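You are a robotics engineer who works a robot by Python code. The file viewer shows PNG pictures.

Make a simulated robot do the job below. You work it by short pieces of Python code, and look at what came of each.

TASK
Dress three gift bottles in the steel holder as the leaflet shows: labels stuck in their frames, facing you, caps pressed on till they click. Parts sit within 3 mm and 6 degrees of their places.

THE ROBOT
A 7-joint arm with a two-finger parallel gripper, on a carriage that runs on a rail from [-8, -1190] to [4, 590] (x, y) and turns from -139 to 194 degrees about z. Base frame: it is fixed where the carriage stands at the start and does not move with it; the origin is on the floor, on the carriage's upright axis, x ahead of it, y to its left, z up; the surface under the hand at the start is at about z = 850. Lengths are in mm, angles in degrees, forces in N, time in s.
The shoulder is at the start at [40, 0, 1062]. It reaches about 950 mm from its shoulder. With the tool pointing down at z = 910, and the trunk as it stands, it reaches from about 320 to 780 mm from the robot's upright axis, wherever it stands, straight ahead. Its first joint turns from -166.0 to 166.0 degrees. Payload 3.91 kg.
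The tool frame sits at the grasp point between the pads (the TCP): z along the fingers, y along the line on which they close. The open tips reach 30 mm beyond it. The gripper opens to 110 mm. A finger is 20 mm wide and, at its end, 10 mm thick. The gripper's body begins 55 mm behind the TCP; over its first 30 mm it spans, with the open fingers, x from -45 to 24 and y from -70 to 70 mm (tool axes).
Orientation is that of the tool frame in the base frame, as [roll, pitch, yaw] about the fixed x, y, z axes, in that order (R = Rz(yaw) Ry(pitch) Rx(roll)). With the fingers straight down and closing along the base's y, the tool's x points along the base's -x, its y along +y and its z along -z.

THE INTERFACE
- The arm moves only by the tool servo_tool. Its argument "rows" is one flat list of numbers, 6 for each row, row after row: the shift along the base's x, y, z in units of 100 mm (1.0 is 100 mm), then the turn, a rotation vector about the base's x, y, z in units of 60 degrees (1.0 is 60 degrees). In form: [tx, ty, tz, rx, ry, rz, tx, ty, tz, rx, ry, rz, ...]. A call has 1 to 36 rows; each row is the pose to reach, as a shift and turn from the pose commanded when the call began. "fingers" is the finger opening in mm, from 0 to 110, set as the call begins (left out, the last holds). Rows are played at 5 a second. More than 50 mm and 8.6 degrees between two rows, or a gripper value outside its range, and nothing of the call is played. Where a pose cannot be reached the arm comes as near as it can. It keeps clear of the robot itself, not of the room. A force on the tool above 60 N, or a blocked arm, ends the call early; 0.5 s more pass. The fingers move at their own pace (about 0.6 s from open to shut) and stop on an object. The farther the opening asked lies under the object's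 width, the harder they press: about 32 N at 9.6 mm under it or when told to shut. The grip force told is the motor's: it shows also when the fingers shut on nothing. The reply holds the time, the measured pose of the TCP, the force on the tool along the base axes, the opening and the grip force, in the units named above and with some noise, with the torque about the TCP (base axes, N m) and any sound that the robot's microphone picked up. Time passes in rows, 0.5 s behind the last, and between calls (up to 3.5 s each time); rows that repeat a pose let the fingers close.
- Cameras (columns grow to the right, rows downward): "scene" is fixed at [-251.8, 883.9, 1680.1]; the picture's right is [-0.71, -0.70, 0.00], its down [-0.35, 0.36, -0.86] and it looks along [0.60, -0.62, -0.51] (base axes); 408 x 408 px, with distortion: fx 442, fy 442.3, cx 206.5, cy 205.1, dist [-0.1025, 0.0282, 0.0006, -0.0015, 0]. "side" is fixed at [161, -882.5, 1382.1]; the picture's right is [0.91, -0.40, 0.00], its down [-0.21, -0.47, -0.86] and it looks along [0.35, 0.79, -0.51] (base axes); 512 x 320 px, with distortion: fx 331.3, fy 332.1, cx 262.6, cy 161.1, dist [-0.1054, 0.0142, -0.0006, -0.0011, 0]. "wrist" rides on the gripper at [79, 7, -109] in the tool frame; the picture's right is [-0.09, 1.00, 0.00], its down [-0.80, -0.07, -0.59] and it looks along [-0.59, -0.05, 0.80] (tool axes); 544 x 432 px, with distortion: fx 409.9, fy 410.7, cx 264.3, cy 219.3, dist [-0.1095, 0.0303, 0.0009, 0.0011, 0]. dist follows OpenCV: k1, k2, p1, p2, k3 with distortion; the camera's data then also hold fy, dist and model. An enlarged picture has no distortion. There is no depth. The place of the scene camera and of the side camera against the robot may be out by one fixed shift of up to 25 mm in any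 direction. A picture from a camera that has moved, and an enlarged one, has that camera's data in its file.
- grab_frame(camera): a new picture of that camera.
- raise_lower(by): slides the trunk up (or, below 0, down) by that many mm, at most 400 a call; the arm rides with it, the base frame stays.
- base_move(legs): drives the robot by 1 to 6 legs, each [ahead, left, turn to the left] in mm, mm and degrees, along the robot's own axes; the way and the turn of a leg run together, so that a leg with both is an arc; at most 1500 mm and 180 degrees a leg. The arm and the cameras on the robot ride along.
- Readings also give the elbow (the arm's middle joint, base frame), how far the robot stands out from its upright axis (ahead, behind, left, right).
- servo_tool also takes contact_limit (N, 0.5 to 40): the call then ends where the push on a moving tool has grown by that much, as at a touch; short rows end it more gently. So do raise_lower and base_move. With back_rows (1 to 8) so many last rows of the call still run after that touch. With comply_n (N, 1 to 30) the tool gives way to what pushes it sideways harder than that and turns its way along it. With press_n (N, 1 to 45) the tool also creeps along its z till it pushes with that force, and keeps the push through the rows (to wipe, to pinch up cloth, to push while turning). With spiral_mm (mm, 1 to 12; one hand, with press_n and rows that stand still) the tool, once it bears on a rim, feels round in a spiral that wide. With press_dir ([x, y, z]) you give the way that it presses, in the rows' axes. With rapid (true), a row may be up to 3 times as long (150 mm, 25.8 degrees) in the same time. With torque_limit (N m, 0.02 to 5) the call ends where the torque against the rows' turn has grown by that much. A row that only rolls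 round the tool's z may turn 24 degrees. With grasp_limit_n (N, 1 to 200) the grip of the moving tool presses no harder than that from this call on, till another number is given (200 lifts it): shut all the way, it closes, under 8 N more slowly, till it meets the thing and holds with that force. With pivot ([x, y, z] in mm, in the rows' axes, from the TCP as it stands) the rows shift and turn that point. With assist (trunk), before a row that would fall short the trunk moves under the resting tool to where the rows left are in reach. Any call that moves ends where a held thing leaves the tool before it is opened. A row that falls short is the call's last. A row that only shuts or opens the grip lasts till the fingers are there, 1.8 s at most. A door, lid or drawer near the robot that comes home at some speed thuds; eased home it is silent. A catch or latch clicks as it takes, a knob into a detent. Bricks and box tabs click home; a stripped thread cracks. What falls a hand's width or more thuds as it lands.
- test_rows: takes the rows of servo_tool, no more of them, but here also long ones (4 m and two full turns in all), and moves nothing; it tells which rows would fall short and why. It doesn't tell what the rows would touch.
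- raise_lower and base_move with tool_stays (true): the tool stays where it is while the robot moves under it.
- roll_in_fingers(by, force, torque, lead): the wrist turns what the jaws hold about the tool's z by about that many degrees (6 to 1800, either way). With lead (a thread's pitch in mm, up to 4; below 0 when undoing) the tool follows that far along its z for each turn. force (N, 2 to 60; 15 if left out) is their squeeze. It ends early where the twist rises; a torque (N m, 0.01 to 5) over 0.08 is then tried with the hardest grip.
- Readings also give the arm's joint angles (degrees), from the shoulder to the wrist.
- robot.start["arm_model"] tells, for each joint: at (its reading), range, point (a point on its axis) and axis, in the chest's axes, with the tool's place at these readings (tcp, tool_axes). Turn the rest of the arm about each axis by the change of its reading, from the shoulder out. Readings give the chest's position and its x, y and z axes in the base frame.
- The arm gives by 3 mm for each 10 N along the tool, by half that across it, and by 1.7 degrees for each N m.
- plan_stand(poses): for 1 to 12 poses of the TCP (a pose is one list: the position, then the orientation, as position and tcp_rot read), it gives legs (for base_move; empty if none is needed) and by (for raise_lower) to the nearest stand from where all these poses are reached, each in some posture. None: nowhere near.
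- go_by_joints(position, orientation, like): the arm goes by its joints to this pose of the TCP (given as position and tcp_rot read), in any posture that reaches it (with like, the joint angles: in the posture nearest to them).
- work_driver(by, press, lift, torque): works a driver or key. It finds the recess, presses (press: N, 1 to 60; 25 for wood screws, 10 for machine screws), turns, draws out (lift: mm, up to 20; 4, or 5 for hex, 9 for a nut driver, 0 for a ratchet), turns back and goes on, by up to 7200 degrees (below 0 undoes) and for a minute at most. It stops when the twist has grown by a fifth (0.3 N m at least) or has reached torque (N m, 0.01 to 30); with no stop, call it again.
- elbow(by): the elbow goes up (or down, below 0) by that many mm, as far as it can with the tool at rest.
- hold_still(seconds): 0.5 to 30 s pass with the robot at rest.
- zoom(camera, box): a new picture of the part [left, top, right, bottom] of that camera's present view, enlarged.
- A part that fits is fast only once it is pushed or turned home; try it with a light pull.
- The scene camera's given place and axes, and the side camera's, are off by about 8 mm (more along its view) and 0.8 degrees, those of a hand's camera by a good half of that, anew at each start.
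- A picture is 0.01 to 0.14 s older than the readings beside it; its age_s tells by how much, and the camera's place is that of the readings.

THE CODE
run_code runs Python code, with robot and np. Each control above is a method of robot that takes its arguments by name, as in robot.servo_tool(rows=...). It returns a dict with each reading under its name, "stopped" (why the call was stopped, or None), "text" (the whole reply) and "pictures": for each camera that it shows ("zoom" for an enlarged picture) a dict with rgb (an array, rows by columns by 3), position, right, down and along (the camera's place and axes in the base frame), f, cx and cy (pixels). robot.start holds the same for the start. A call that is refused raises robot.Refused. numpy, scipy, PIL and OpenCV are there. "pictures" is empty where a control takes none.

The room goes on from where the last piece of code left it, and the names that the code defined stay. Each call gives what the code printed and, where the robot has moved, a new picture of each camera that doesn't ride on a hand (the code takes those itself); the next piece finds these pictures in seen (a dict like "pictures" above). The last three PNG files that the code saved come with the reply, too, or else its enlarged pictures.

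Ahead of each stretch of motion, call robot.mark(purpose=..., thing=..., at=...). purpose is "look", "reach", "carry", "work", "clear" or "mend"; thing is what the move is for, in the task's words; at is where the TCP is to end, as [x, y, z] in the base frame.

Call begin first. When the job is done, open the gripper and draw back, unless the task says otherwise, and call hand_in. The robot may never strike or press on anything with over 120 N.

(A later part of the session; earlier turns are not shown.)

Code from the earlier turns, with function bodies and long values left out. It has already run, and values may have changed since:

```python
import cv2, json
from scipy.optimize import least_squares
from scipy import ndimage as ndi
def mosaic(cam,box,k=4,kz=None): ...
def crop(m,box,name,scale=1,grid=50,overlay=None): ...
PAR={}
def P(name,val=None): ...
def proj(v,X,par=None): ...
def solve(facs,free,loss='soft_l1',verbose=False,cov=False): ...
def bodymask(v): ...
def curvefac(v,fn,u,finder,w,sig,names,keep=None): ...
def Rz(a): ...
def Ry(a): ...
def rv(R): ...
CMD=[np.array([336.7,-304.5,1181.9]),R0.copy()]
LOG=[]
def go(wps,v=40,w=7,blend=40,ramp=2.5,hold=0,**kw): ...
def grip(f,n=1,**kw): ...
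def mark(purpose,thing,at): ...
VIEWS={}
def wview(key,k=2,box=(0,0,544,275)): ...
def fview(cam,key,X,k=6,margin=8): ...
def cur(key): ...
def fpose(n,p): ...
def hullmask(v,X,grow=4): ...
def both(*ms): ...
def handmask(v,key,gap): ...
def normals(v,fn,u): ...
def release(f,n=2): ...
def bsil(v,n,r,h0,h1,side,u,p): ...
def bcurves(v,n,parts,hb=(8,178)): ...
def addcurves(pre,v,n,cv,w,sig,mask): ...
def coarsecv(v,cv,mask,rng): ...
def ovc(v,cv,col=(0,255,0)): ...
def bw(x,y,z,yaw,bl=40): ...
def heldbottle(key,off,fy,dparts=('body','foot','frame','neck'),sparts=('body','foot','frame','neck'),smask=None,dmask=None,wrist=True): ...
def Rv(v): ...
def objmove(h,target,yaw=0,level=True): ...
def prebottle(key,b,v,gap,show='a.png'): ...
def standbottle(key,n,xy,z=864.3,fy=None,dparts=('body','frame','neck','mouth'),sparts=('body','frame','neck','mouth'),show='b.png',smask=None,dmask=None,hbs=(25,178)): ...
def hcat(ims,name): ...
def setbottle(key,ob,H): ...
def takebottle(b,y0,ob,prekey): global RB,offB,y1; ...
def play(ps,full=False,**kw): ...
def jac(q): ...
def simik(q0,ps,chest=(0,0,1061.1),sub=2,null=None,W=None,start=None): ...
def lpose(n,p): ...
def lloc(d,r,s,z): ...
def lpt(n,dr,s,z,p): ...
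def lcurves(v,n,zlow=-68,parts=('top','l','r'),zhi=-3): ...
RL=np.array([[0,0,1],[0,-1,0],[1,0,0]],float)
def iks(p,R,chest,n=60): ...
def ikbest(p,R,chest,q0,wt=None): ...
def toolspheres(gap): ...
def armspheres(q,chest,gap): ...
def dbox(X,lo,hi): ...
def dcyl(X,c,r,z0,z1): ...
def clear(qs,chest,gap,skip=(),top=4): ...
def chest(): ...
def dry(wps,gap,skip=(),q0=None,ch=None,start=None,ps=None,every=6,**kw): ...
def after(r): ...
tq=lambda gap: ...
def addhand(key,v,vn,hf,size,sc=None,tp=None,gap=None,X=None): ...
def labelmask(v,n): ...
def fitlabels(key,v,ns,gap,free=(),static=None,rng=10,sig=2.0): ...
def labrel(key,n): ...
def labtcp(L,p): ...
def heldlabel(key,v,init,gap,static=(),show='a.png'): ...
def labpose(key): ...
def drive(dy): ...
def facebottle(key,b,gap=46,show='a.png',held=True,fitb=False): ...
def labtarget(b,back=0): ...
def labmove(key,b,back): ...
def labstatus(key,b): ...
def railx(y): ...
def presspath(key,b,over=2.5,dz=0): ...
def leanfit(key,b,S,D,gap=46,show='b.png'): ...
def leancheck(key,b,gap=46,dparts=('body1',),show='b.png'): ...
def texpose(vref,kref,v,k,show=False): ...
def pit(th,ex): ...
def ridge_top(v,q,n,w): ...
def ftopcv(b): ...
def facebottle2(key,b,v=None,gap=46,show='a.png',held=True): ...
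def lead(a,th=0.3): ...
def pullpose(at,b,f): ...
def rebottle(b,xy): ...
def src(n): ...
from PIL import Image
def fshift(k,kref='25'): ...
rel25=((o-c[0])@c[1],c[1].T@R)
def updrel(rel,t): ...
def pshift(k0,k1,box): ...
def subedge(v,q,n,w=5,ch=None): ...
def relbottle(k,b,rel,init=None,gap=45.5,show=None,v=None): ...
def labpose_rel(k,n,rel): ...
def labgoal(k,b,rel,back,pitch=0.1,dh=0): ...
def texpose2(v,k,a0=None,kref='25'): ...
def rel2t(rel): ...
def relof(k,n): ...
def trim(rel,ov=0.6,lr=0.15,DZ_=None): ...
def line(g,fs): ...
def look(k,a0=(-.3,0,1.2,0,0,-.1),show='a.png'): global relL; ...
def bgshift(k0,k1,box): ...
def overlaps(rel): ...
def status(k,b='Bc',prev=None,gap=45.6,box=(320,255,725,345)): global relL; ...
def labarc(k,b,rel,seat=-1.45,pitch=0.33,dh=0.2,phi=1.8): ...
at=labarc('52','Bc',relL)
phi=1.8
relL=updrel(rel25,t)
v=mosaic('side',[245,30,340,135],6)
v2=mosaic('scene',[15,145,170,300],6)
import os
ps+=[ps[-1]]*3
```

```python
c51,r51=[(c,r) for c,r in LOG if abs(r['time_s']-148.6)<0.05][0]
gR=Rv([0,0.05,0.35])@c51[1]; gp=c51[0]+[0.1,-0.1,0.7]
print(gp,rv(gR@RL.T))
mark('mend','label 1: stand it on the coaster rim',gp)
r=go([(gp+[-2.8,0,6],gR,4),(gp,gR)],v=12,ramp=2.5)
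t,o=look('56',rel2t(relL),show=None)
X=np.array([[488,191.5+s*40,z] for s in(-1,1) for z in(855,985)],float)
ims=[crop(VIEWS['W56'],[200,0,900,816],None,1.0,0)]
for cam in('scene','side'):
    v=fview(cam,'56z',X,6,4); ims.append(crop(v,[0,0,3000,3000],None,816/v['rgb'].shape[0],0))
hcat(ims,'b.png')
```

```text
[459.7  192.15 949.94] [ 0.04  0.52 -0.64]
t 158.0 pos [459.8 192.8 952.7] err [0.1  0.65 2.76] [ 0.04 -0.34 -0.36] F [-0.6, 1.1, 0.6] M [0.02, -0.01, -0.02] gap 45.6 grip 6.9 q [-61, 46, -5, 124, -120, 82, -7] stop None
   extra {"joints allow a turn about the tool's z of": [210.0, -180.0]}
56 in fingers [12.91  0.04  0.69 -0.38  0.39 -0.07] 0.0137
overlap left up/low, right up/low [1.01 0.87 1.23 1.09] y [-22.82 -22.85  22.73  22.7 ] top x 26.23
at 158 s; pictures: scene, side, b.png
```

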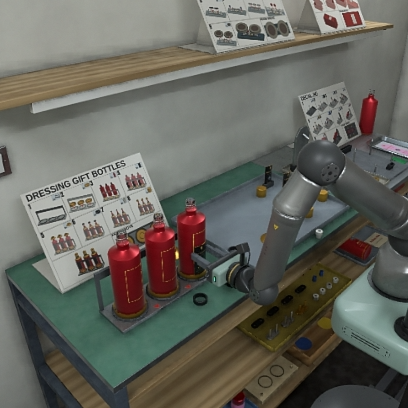

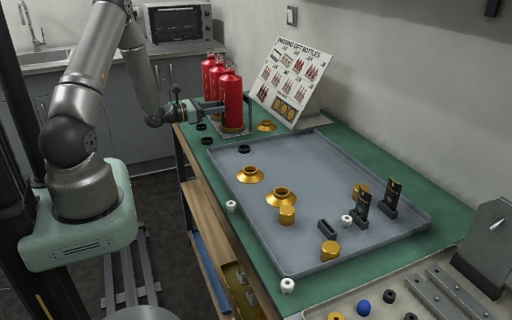

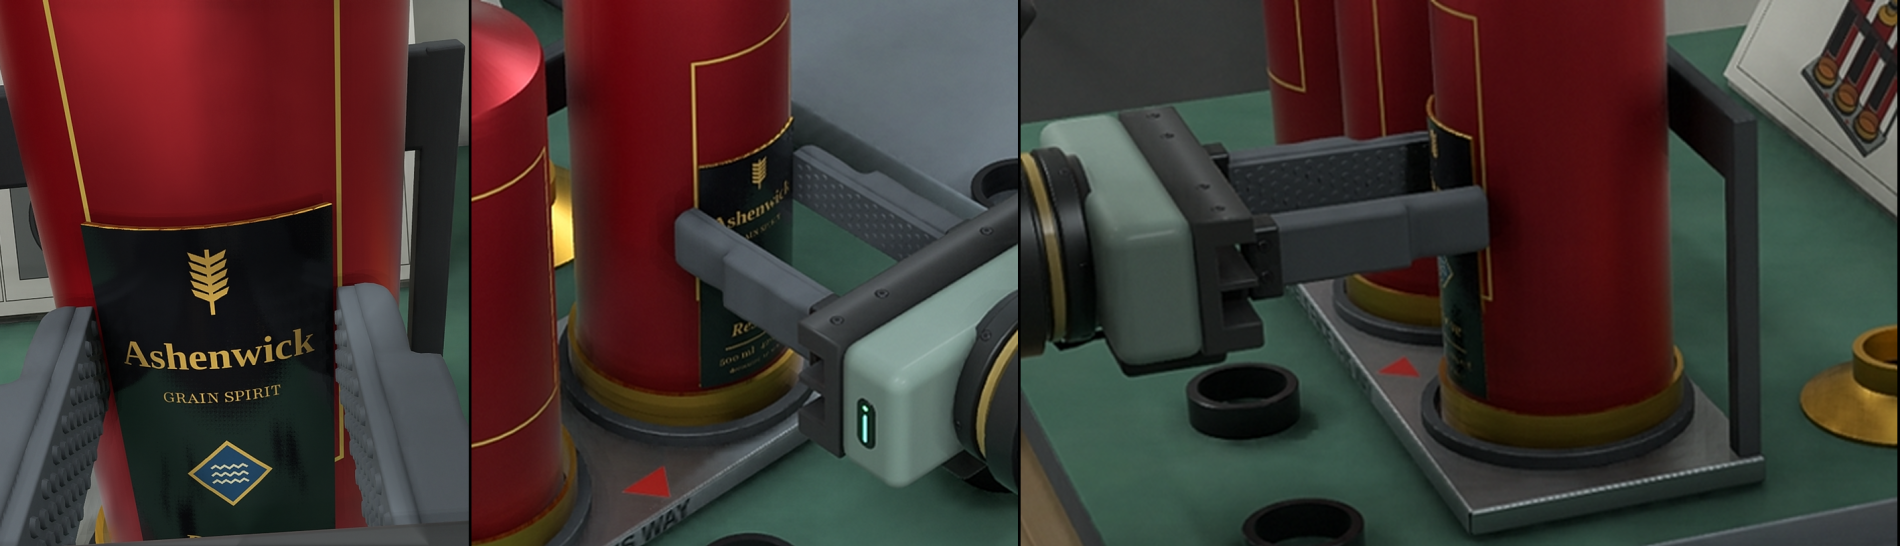

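```python
g=(CMD[0]+[0.8,0,-1.0],Ry(0.6)@CMD[1])
r=play(line(g,(0.6,1)))
r=release(51,1)
p0=CMD[0].copy(); gR=Rv([0,0.6,-0.7])@RL
gp=p0+[-8.5,0,-11]
mark('mend','label 1: fingertips in front of its face',gp)
r=play([(p0+[-3.5,0,-1],gR),(p0+[-7.5,0,-5],gR),(p0+[-8.5,0,-9.5],gR),(gp,gR)])
t,o=look('57',[24,0,9,0,0,0],show=None)
ims=[crop(VIEWS['W57'],[200,0,900,816],None,1.0,0)]
for cam in('scene','side'):
    v=fview(cam,'57z',X,6,4); ims.append(crop(v,[0,0,3000,3000],None,816/v['rgb'].shape[0],0))
hcat(ims,'b.png')
```

```text
t 158.7 pos [460.8 193.1 951.4] err [0.3  0.95 2.46] [ 0.1  -0.13 -0.26] F [0.1, 0.0, 1.4] M [-0.03, -0.05, 0.05] gap 45.6 grip 6.8 q [-61, 46, -4, 124, -120, 81, -7] stop None
   extra {"joints allow a turn about the tool's z of": [210.0, -180.0]}
t 159.2 pos [461.  192.9 951.3] err [0.5  0.75 2.36] [ 0.09 -0.13 -0.26] F [-0.2, 0.6, -0.1] M [0.04, 0.01, 0.0] gap 50.5 grip 0.2 q [-61, 46, -4, 124, -120, 81, -7] stop None
   extra {'mean force': [-0.01, 0.31, 0.4], "joints allow a turn about the tool's z of": [210.0, -180.0]}
t 160.3 pos [452.6 190.5 939.8] err [ 0.6  -1.65  1.86] [-0.22  0.17 -0.3 ] F [-0.4, -0.2, -0.4] M [0.04, -0.03, 0.01] gap 50.5 grip 0.1 q [-62, 47, -4, 125, -120, 83, -6] stop None
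   extra {"joints allow a turn about the tool's z of": [200.0, -180.0]}
57 in fingers [24.1  -1.22  9.07 -0.29 -0.01 -0.03] 0.0152
overlap left up/low, right up/low [-7.31 -7.31 -7.16 -7.16] y [-24.1  -24.15  21.44  21.4 ] top x 37.43
at 160 s; pictures: scene, side, b.png
```

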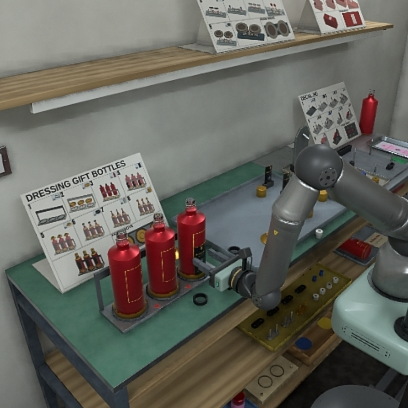

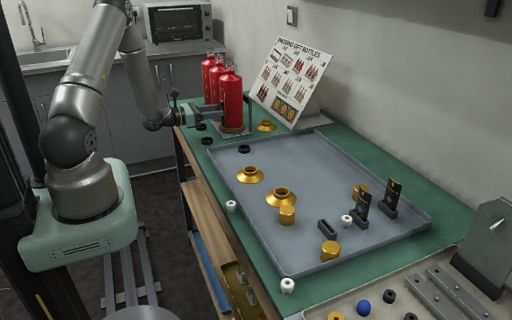

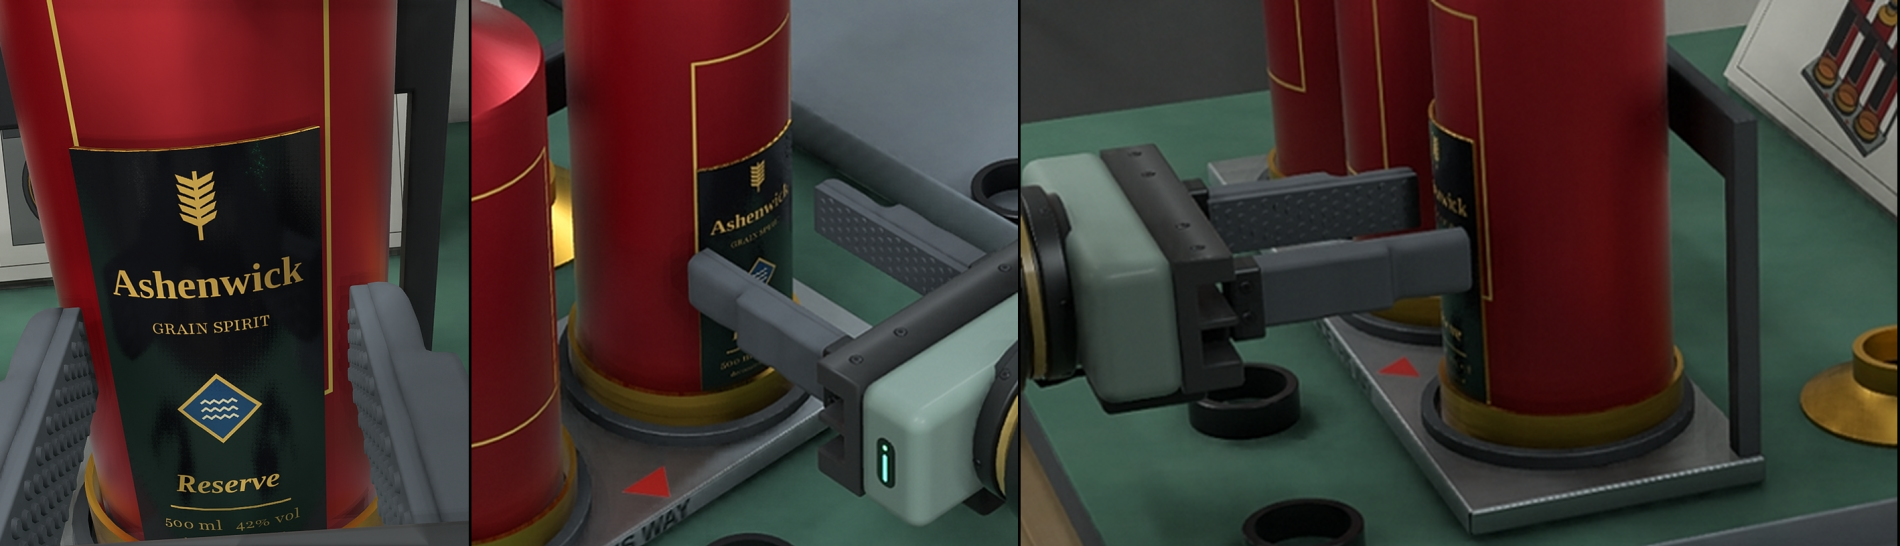

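```python
def lowfit(k,b,rel,gap,show='a.png',init=None):
    """bottle (silhouette, frame sides) as seen in wrist view k; label against its place"""
    v=VIEWS['W'+k]; n='Bq'+k; c=cur(k); P('x_'+n,PAR['x_'+b] if init is None else init); P('f'+n,PAR['f'+b]); x0=PAR['x_'+n].copy()
    P('x_Lh'+k,np.r_[c[0]+c[1]@rel[0],rv(c[1]@rel[1])])
    hm=handmask(v,k,gap); lm=hullmask(v,np.vstack([lpt('Lh'+k,0,np.linspace(-1,1,9),z,PAR) for z in(0,-96)]),3)
    for w in (12,5,3):
        fs=[]; ov_=[]
        for s in(-1,1):
            u=np.linspace(0,1,70); fn=lambda u,p,s=s:bsil(v,n,p['dF'][0]-0.1,25,180,s,u,p)
            q,nn=normals(v,lambda u:fn(u,PAR),u); ok=hm(q)&hm(q+[0,14])&hm(q-[0,14])&hm(q+[12,0])&hm(q-[12,0]); E,sg=subedge(v,q[ok],nn[ok],w); g=sg>2.5
            uu=u[ok][g]; E=E[g]; N=nn[ok][g]; ov_.append((E,(0,255,0)))
            fs.append((lambda p,fn=fn,uu=uu,E=E,N=N:np.sum((proj(v,fn(uu,p))-E)*N,1)/0.3,['x_'+n]))
        if w<10:
            for tag,fn,u,fd,names in bcurves(v,n,['frame']):
                if tag=='f3' and False: continue
                f,E=curvefac(v,fn,np.linspace(.05,.95,40),fd,w+3,0.5,['x_'+n,'f'+n],lambda X:both(hm,lm)(proj(v,X)))
                if f: fs.append(f); ov_.append((E,(0,255,255)))
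        fs.append((lambda p:np.r_[(p['x_'+n]-x0)/[20,20,0.8,1.0,3],(p['f'+n]-PAR['f'+b])/2],['x_'+n,'f'+n]))
        solve(fs,['x_'+n,'f'+n])
    t,Rt=labtarget(n); lo,lR=lpose('Lh'+k,PAR)
    print(k,'bottle',PAR['x_'+n],'frame',PAR['f'+n],'label top vs place',(lo-t)@Rt,'bottom',(lo+lR@[0,0,-96.3]-t-Rt@[0,0,-96.3])@Rt,'rot',rv(Rt.T@lR))
    o,R=fpose(n,PAR); tips=np.array([[x,s*gap/2,30] for x in(10,-10) for s in(1,-1)])@c[1].T+c[0]
    print('   tips radius (right,left up; right,left low)',np.round(np.linalg.norm(((tips-o)@R)[:,:2],axis=1),2),'tip centre vs place',(c[0]+30*c[1][:,2]-t)@Rt)
    if show: crop(v,[0,0,3000,3000],show,1,100,ov_+ovc(v,lcurves(v,'Lh'+k),(255,0,255)))
    return n
lowfit('57','Bc',relL,50.5)
```

```text
57 bottle [523.64 190.66 865.33  -0.03  -0.01] frame [179.64] label top vs place [  0.88   1.47 -42.13] bottom [ -0.4    1.39 -42.12] rot [-0.05  0.76 -0.78]
   tips radius (right,left up; right,left low) [48.5  48.26 48.76 48.46] tip centre vs place [ -6.86   0.16 -79.45]
at 160 s; pictures: a.png
```

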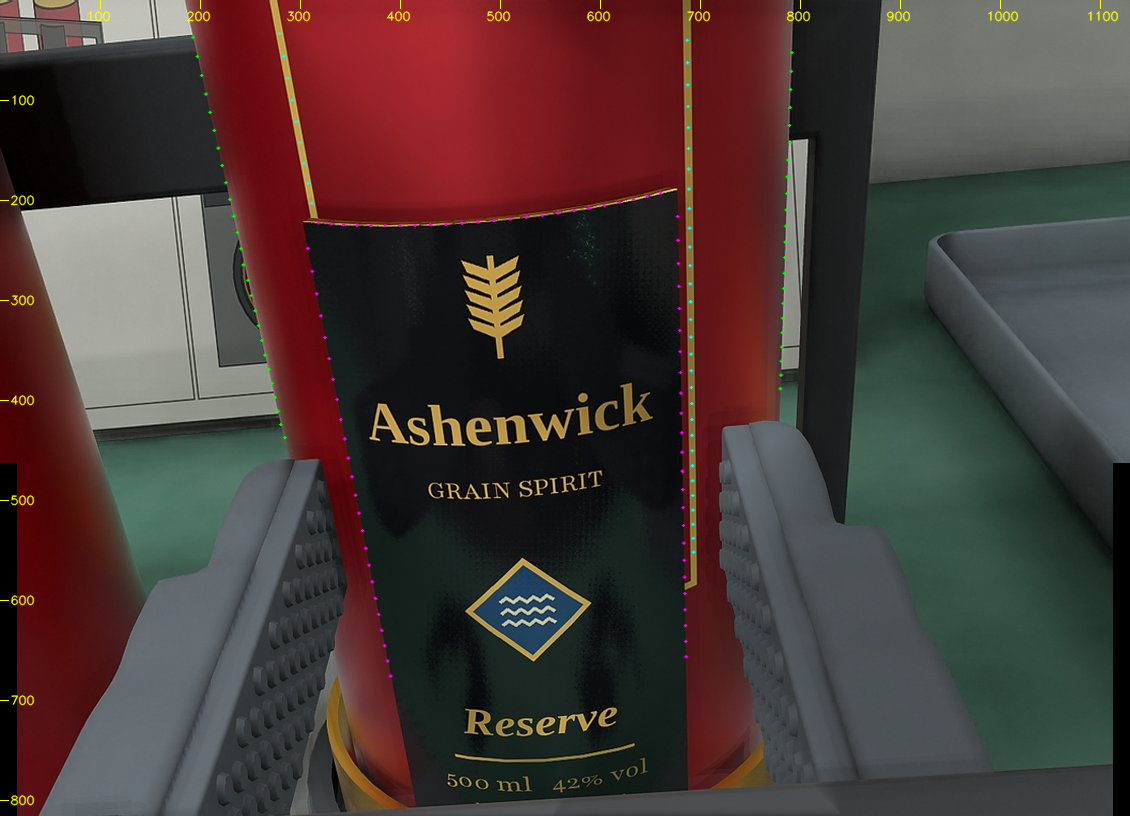

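```python
p0=CMD[0].copy(); R0_=CMD[1].copy(); ctrB=PAR['x_Bq57'][:3]+(CMD[0]-cur('57')[0])
def slide(dx,dz,th=0,dy=0.0,pit=0):
    Q=Rz(th); p=p0+[dx,dy,dz]; c=np.r_[ctrB[:2],p[2]]; return (c+Q@(p-c),Q@Ry(pit)@R0_)
ps=[slide(1.5,0),slide(3.2,0),slide(4.6,0),slide(5.8,0.2),slide(6.7,0.6),slide(7.1,1.5),slide(7.2,4,.2),slide(7.2,8,.5),slide(7.3,12,.8),slide(7.3,16,1.0),slide(7.3,19,1.1),slide(7.3,20,1.1)]
ps+=[ps[-1]]*2
mark('mend','label 1: slide it up to its frame',ps[-1][0])
r=play(ps,fingers=34.0)
t,o=look('58',[24,-1,3.5,0,0,0],show=None)
lowfit('58','Bc',relL,34,init=np.r_[PAR['x_Bc'][:3],0,0.8])
```

```text
t 163.1 pos [457.9 191.3 958.2] err [-1.39  0.38  0.26] [-0.06  0.1  -0.1 ] F [-5.1, 0.5, -2.3] M [0.01, 0.07, 0.03] gap 33.6 grip 0.8 q [-61, 44, -5, 126, -121, 81, -7] stop None
   extra {'mean force': [-5.28, 0.95, -2.61], "joints allow a turn about the tool's z of": [210.0, -180.0]}
58 in fingers [15.77  1.29 -8.28 -9.99 22.87  7.27] 0.2435
overlap left up/low, right up/low [ 5.06 -2.88 11.48  3.54] y [-21.46 -23.28  23.05  21.23] top x 27.94
58 bottle [524.24 191.76 865.33   0.32   1.25] frame [179.98] label top vs place [-18.67  -2.25 -33.2 ] bottom [ 20.33   6.14 -24.55] rot [  7.15 -23.43  -9.5 ]
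   tips radius (right,left up; right,left low) [41.2  41.45 41.08 41.23] tip centre vs place [ -3.04   0.07 -61.01]
at 163 s; pictures: scene, side, a.png
```

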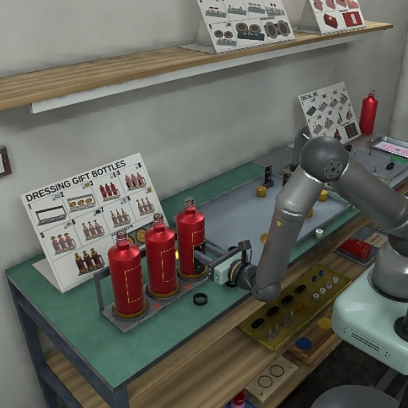

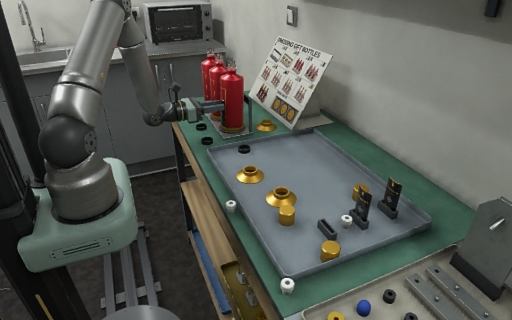

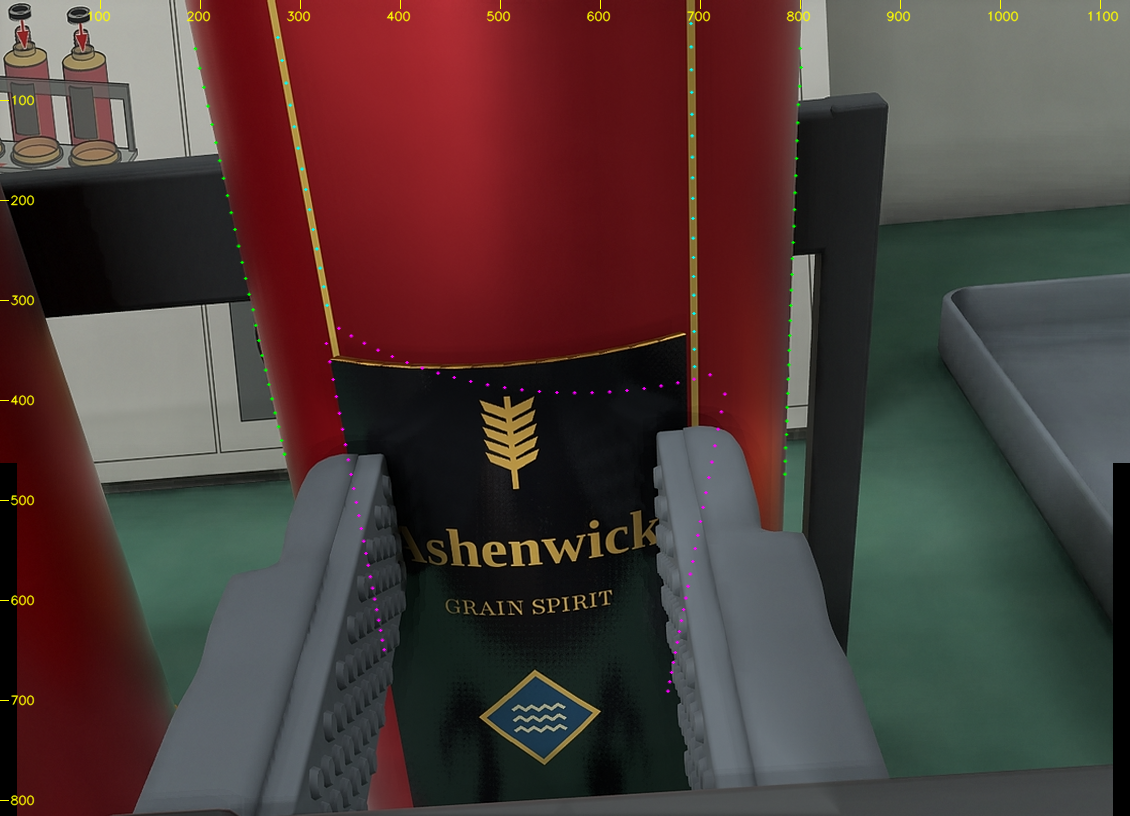

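```python
def texpose3(v,k,a0,gap,kref='25'):
    vref=VIEWS['W'+kref]; n='Lh'+kref; cr=cur(kref); c=cur(k)
    s,zz=np.meshgrid(np.linspace(-.88,.88,170),np.linspace(-4,-58,220)); X=lpt(n,0,s.ravel(),zz.ravel(),PAR)
    Xt=(X-cr[0])@cr[1]; ctr=np.array([0,0,28.2]); a=np.array(a0,float)
    q=proj(vref,X); ok=bodymask(vref)(q+[0,25]); Xt=Xt[ok]; q=q[ok]
    pr=lambda a,Xt:proj(v,((Xt-ctr)@Rv(a[3:]).T+ctr+a[:3])@c[1].T+c[0])
    hm=handmask(v,k,gap-3); qq=pr(a,Xt); ok=hm(qq)&hm(qq+[0,25])&hm(qq+[10,0])&hm(qq-[10,0]); Xt=Xt[ok]; q=q[ok]
    def G(v,sg):
        im=v['rgb'].astype(np.float32); g=im[...,0]-im[...,2]; s=v['f']/1230
        g=cv2.GaussianBlur(g,(0,0),1.0*s); loc=cv2.dilate(g,np.ones((int(15*s),int(15*s)))); g=np.clip(g/np.maximum(loc,60),0,1)
        return cv2.GaussianBlur(g,(0,0),sg*s) if sg else g
    g0=ndi.map_coordinates(G(vref,3),[q[:,1],q[:,0]],order=1); g1=G(v,3)
    def cost(a): qq=pr(a,Xt[::5]); return np.sum((ndi.map_coordinates(g1,[qq[:,1],qq[:,0]],order=1)-g0[::5])**2)
    a=min((a+[dx,dy,0,0,0,0] for dx in np.arange(-20,21,.7) for dy in np.arange(-2,2.1,.7)),key=cost)
    qq=pr(a,Xt); ok=hm(qq)&hm(qq+[0,12]); Xt=Xt[ok]; q=q[ok]
    for sg in (3,0):
        g0=ndi.map_coordinates(G(vref,sg),[q[:,1],q[:,0]],order=1); g1=G(v,sg)
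        def f(a): qq=pr(a,Xt); return ndi.map_coordinates(g1,[qq[:,1],qq[:,0]],order=1)-g0
        s=least_squares(f,a,x_scale=[.1]*6,loss='soft_l1',f_scale=0.1,max_nfev=25,jac=lambda a:np.stack([(f(a+np.eye(6)[i]*.02)-f(a-np.eye(6)[i]*.02))/.04 for i in range(6)],1)); a=s.x
    return a,float(np.sqrt(np.mean(s.fun**2)))
t,e=texpose3(VIEWS['W58'],'58',[10,0,5,0,0,0],34); print(t,e); relL=updrel(rel25,t)
lowfit('58','Bc',relL,34,init=np.r_[PAR['x_Bc'][:3]+[0,0,1],0,1.3])
ims=[]
for cam in('scene','side'):
    v=fview(cam,'58z',np.array([[x,191.5+s*45,z] for x in(480,575) for s in(-1,1) for z in(855,995)],float),6,4); ims.append(crop(v,[0,0,3000,3000],None,900/v['rgb'].shape[0],0))
hcat(ims,'b.png')
```

```text
[ 7.3  -0.77  6.51 -1.46 -1.22  0.1 ] 0.025734756141901016
58 bottle [524.45 191.73 866.33   0.32   1.17] frame [179.97] label top vs place [  1.71   1.01 -41.31] bottom [  0.43   0.87 -41.3 ] rot [-0.09  0.76 -1.1 ]
   tips radius (right,left up; right,left low) [41.23 41.49 41.14 41.3 ] tip centre vs place [ -3.09   0.08 -61.96]
at 163 s; pictures: a.png, b.png
```

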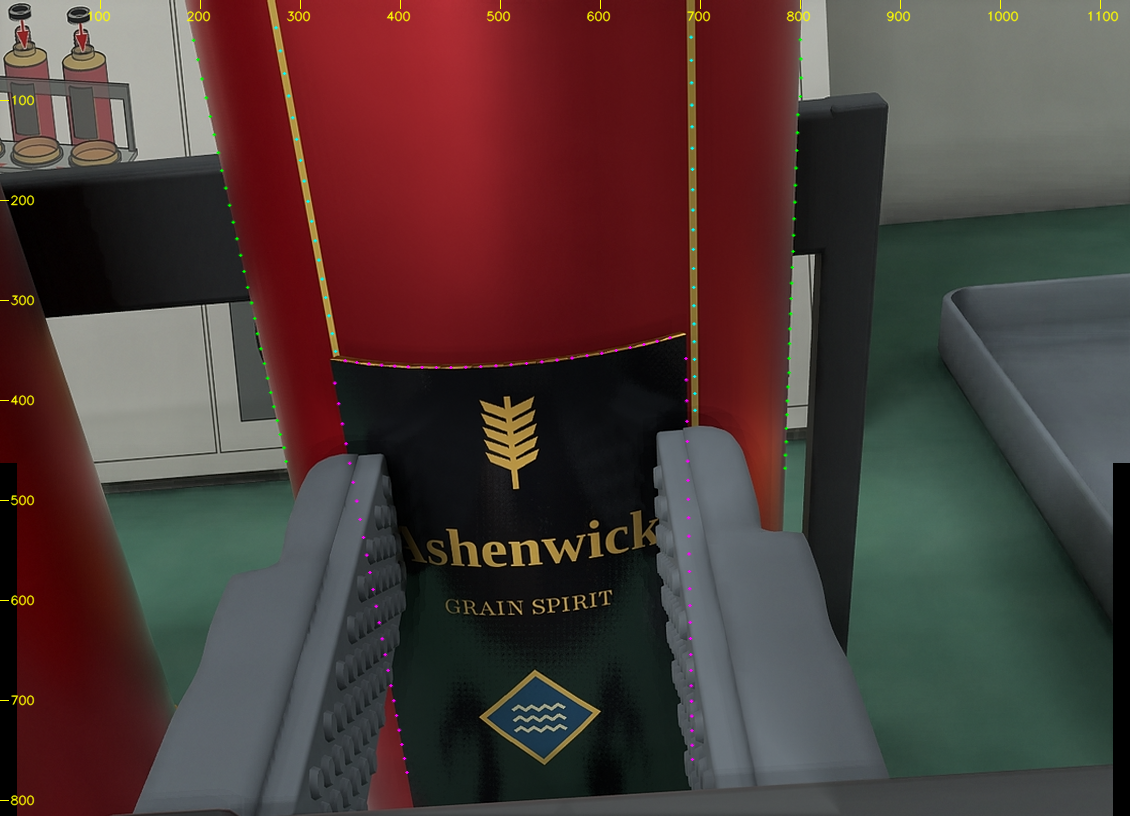

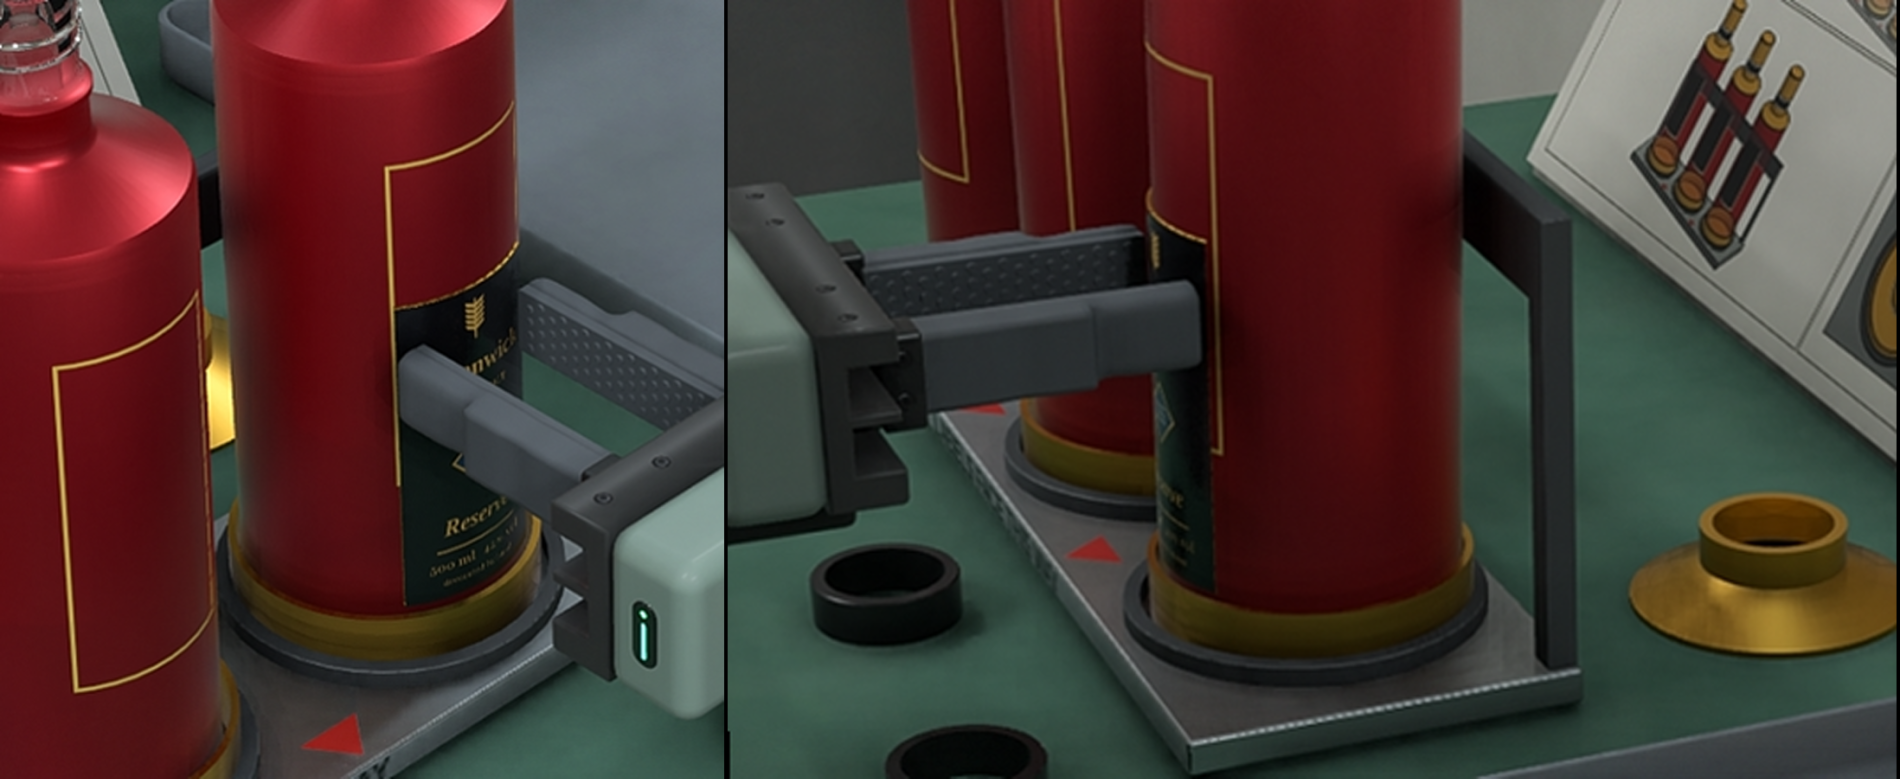

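```python
p0=CMD[0].copy(); gR=Rv([0.05,0.45,-0.7])@RL
mark('mend','label 1: grip it anew',p0+[0,0.6,-1.5])
r=play([(p0+[-1.5,0,-.5],CMD[1].copy()),(p0+[-3,0.2,-1.2],gR),(p0+[-4.5,0.4,-1.8],gR),(p0+[-5.5,0.5,-2],gR)])
r=release(52,1)
v=wview('59',3,(95,0,450,260))
t,e=texpose3(v,'59',[7,0,8,0,0,0],52); print(t,e); relL=updrel(rel25,t); overlaps(relL)
lowfit('59','Bc',relL,52)
```

```text
t 164.1 pos [453.9 192.  957.2] err [0.11 0.58 1.26] [-0.09  0.25 -0.4 ] F [0.6, 0.3, 0.6] M [-0.02, 0.01, -0.02] gap 33.7 grip 0.0 q [-62, 45, -4, 125, -120, 82, -7] stop None
   extra {"joints allow a turn about the tool's z of": [210.0, -180.0]}
t 164.7 pos [453.9 192.  957.1] err [0.11 0.58 1.16] [-0.09  0.25 -0.3 ] F [-0.6, 0.2, 0.1] M [0.01, 0.01, -0.01] gap 51.5 grip 0.0 q [-62, 45, -4, 125, -120, 82, -7] stop None
   extra {'mean force': [0.13, -0.19, -0.19], "joints allow a turn about the tool's z of": [210.0, -180.0]}
[ 7.09 -0.82  8.14 -0.37  0.09 -0.16] 0.011253626085817814
overlap left up/low, right up/low [-6.41 -6.44 -6.2  -6.23] y [-23.67 -23.67  21.88  21.88] top x 20.41
59 bottle [523.09 191.13 865.33   0.01   0.07] frame [179.83] label top vs place [  1.53   1.   -41.6 ] bottom [  0.71   0.95 -41.6 ] rot [-0.04  0.49 -1.04]
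   tips radius (right,left up; right,left low) [47.41 47.03 47.58 47.19] tip centre vs place [ -4.97   0.18 -61.95]
at 165 s; pictures: scene, side, a.png
```

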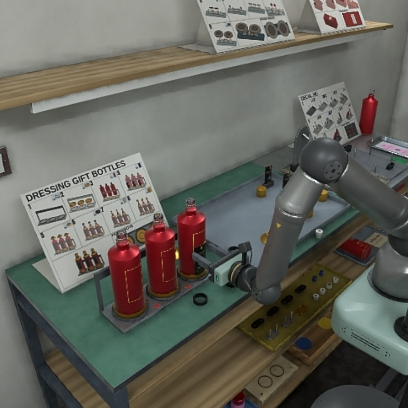

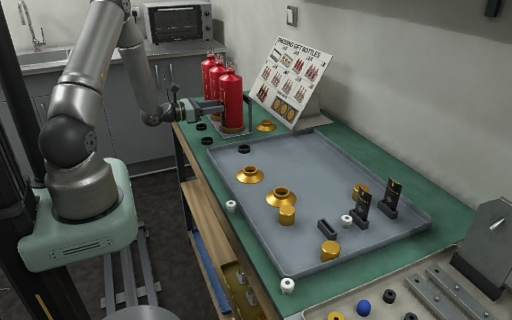

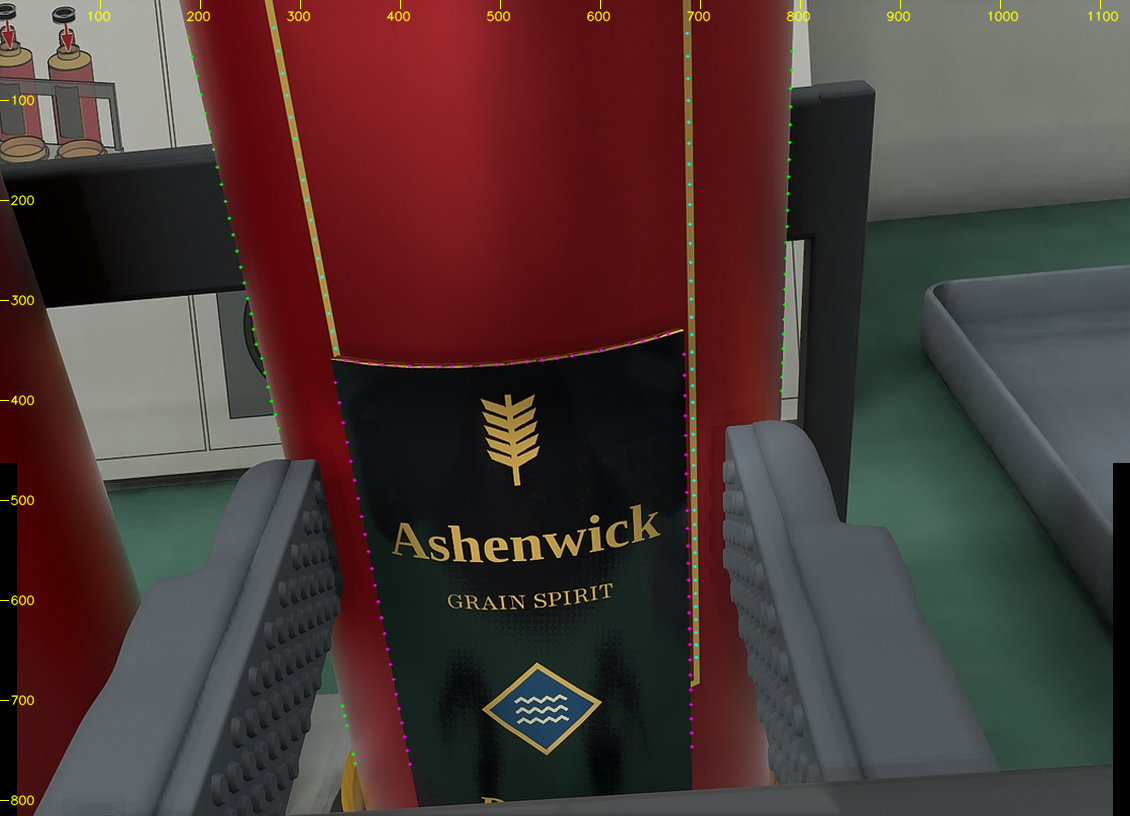

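```python
ims=[]
for k,box in (('40',(660,700,740,780)),('503',(660,630,740,710)),('57',(660,545,740,625)),('59',(660,645,740,725))):
    v=VIEWS['W'+k]; ims.append(crop(v,box,None,5.5,20))
hcat(ims,'a.png')
def cornerz(k,t,box):
    v=VIEWS['W'+k]; l,tp,r,b=box; im=v['rgb'].astype(np.float32); g=im[tp:b,l:r,1]
    gx=g[:25].mean(0); red=gx[-8:].mean(); j=np.argmax(gx); cols=[c for c in range(j-1,j+3)]
    pr=g[:,cols].mean(1); hi=np.median(pr[:20]); lo=np.median(pr[-15:]); i=np.where(pr<(hi+lo)/2)[0][0]; y=i-((hi+lo)/2-pr[i])/(pr[i-1]-pr[i])
    rel=updrel(rel25,t); c=cur(k); lo_=c[0]+c[1]@rel[0]; lR=c[1]@rel[1]
    f=lambda a:proj(v,(lo_+lR@np.array([1.3,a[0],a[1]]))[None])[0]-[l+j+.5,tp+y]
    s=least_squares(f,[-23,-55]); print(k,'px',l+j+.5,round(tp+y,2),'corner in label frame',s.x)
for k,a0,box in (('40',[-.3,0,2.25,-.5,.5,-.1],(670,700,730,780)),('503',[13,.6,1.1,0,0,-.46],(680,640,740,720)),('57',[24.1,-1.2,9.07,-.3,0,0],(670,545,730,625)),('59',[7.1,-.8,8.1,-.4,0,-.16],(670,645,730,725))):
    t,e=texpose2(VIEWS['W'+k],k,a0); cornerz(k,t,box)
ims=[]
for cam in('scene','side'):
    v=fview(cam,'59z',np.array([[488,191.5+s*40,z] for s in(-1,1) for z in(855,985)],float),6,4)
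    for kk in ('39z','57z','59z'):
        vv=VIEWS[{'scene':'S','side':'D'}[cam]+kk]; q=proj(vv,np.array([[487,191.5,882.]]))[0]; ims.append(crop(vv,[q[0]-75,q[1]-60,q[0]+75,q[1]+60],None,4,0))
Image.fromarray(np.vstack([np.hstack(ims[:3]),np.hstack(ims[3:])])).save('b.png')
```

```text
40 px 704.5 740.48 corner in label frame [-23.69 -56.1 ]
503 px 710.5 674.85 corner in label frame [-23.73 -56.23]
57 px 691.5 586.52 corner in label frame [-23.93 -56.46]
59 px 694.5 685.15 corner in label frame [-23.54 -56.89]
at 165 s; pictures: a.png, b.png
```

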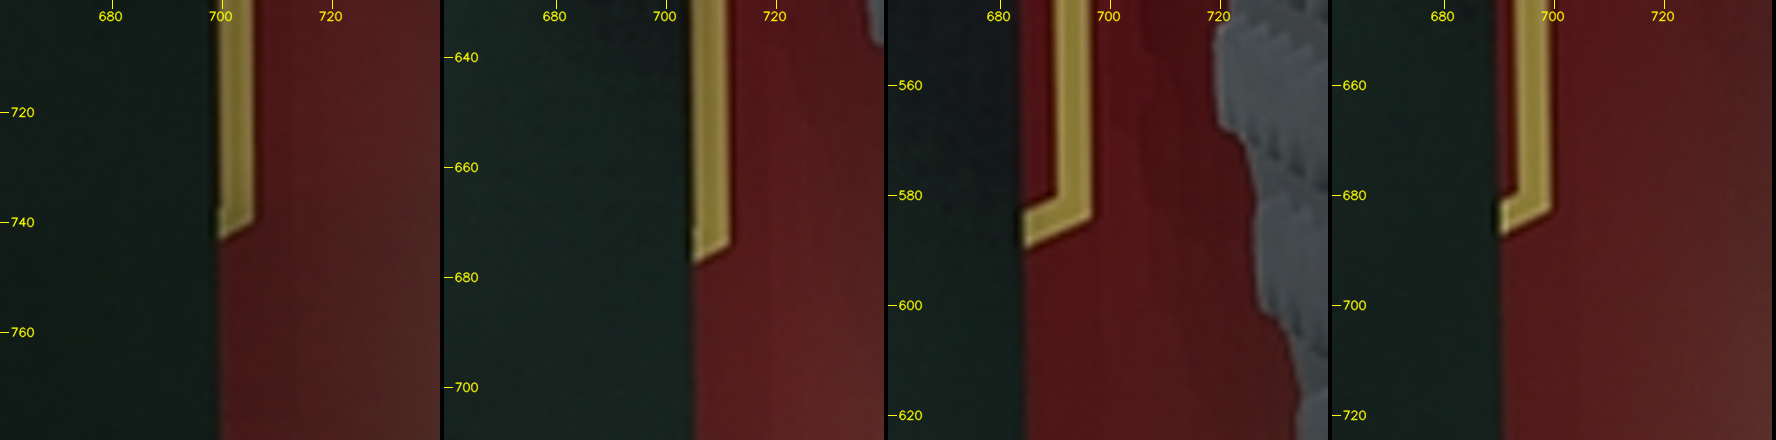

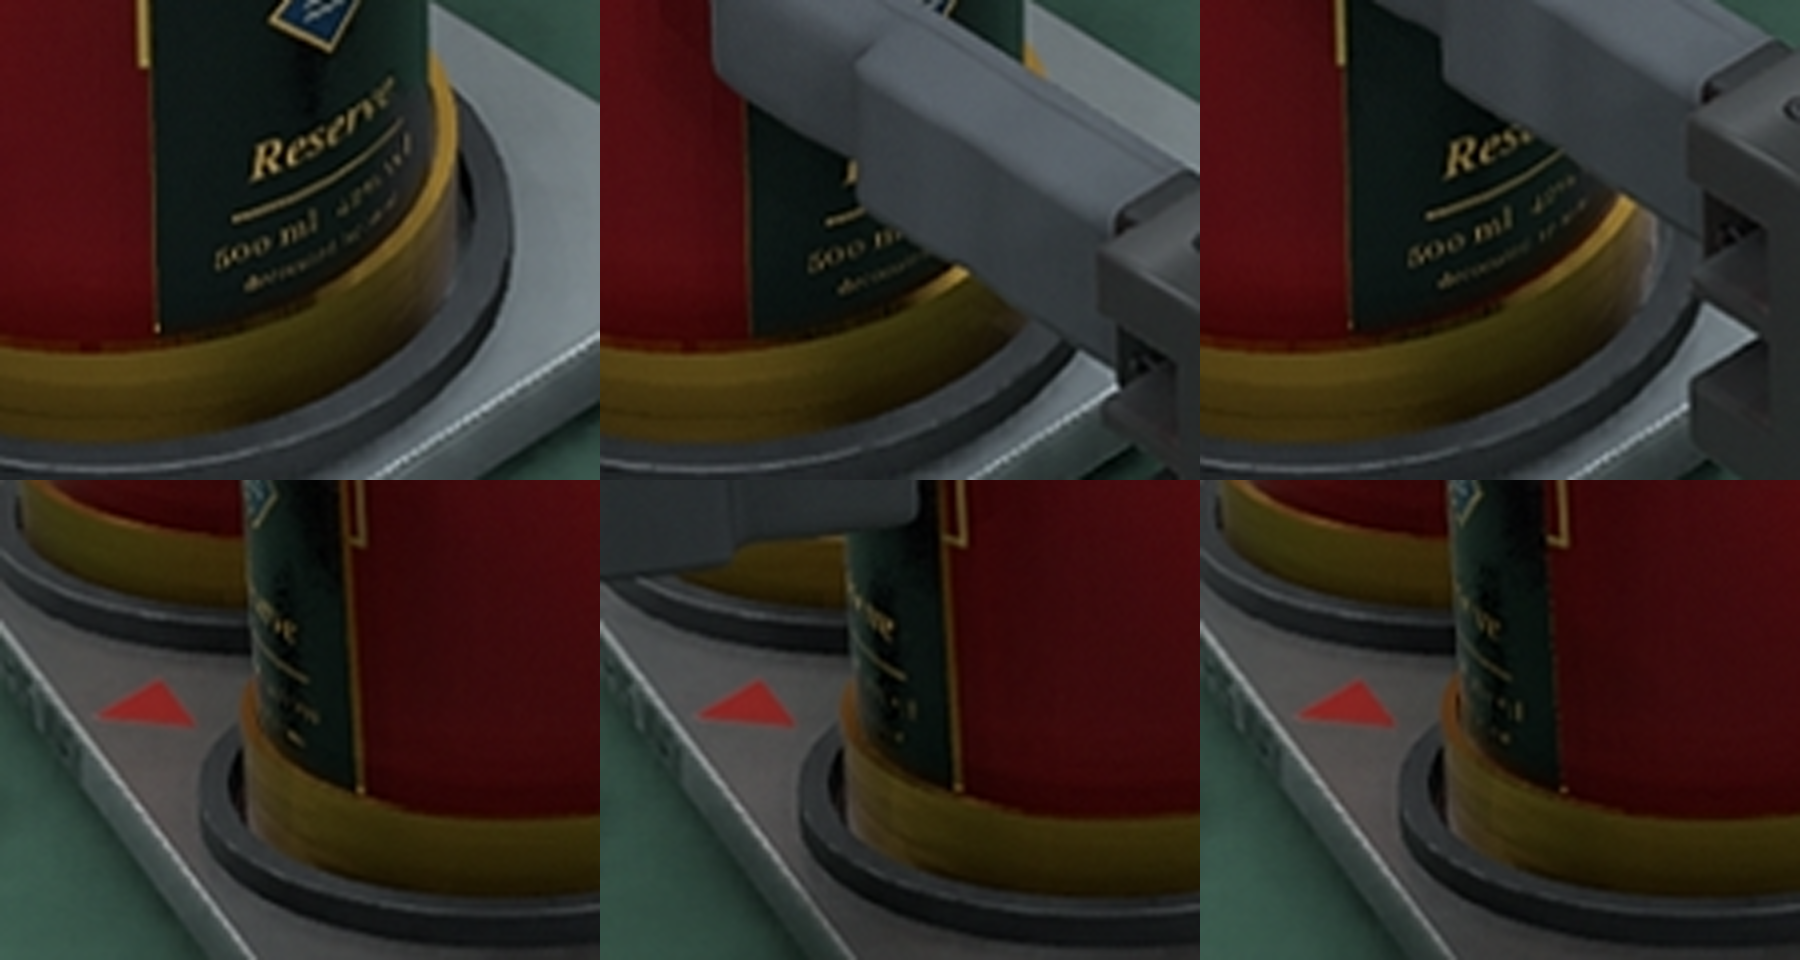

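```python
g=trim(relL,0.1); print(g[0]-CMD[0],rv(g[1]@CMD[1].T))
r=play(line(g,(0.3,0.7,0.92,1)))
t,o=look('60',[7,0,1.8,0,0,-.1])
```

```text
trim (tool axes) [ 0.   -0.82  6.41] [-0.46  0.09 -0.06]
overlap left up/low, right up/low [0.16 0.16 0.01 0.01] y [-22.84 -22.86  22.7   22.69] top x 20.41
[ 6.42  0.98 -0.1 ] [-0.07 -0.09 -0.46]
t 165.6 pos [458.8 192.6 956.4] err [-1.41  0.2   0.56] [-0.02  0.34  0.16] F [-0.1, -0.1, 0.6] M [0.02, 0.0, 0.0] gap 51.5 grip 0.1 q [-61, 45, -5, 125, -120, 81, -8] stop None
   extra {"joints allow a turn about the tool's z of": [210.0, -180.0]}
60 in fingers [ 6.94 -0.5   1.86 -0.37  0.11 -0.16] 0.0126
overlap left up/low, right up/low [-0.13 -0.17  0.08  0.04] y [-23.36 -23.35  22.19  22.19] top x 20.26
at 166 s; pictures: scene, side, a.png
```

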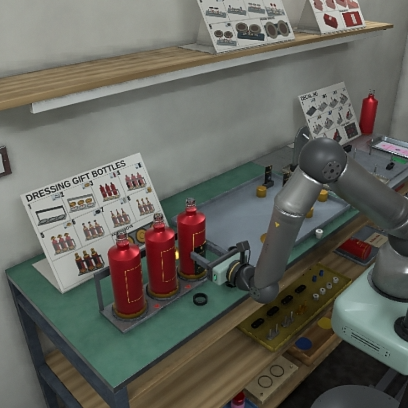

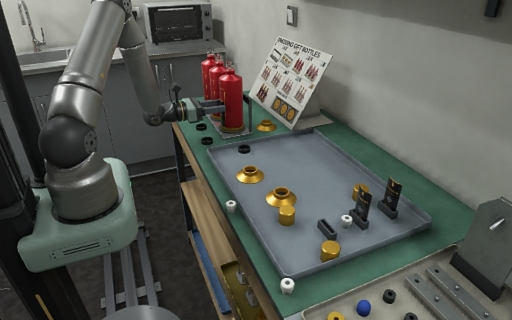

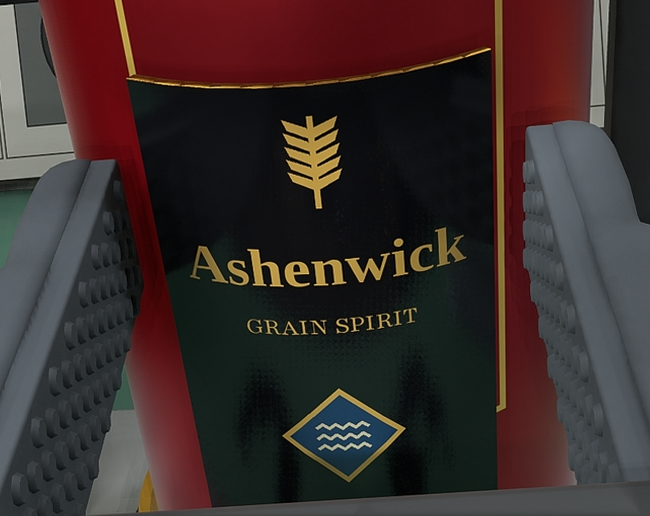

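```python
r=grip(42,2,grasp_limit_n=6)
t,o=look('61',[7,0,1.8,0,0,-.1])
lowfit('61','Bc',relL,45.6,show='b.png')
print([np.round(x,3).tolist() for x in fshift('61')])
```

```text
t 166.6 pos [458.4 193.  956.3] err [-1.81  0.6   0.46] [-0.03  0.24 -0.14] F [-0.4, 0.6, 0.8] M [0.01, 0.04, 0.0] gap 45.7 grip 7.0 q [-61, 45, -5, 124, -120, 81, -8] stop None
   extra {'mean force': [-0.03, -0.02, 0.27], "joints allow a turn about the tool's z of": [210.0, -180.0]}
61 in fingers [ 7.02  0.    2.31  0.3   0.11 -0.15] 0.0143
overlap left up/low, right up/low [-0.31 -0.34 -0.63 -0.67] y [-22.85 -22.85  22.7   22.7 ] top x 20.34
61 bottle [523.11 191.38 865.33   0.05   0.02] frame [180.12] label top vs place [  1.57   0.98 -41.79] bottom [  0.86   0.9  -41.79] rot [-0.06  0.42 -1.02]
   tips radius (right,left up; right,left low) [40.5  40.59 40.66 40.73] tip centre vs place [  0.93   0.9  -62.13]
[[0.062, 0.106], [-0.014, 0.004]]
at 167 s; pictures: scene, side, a.png, b.png
```

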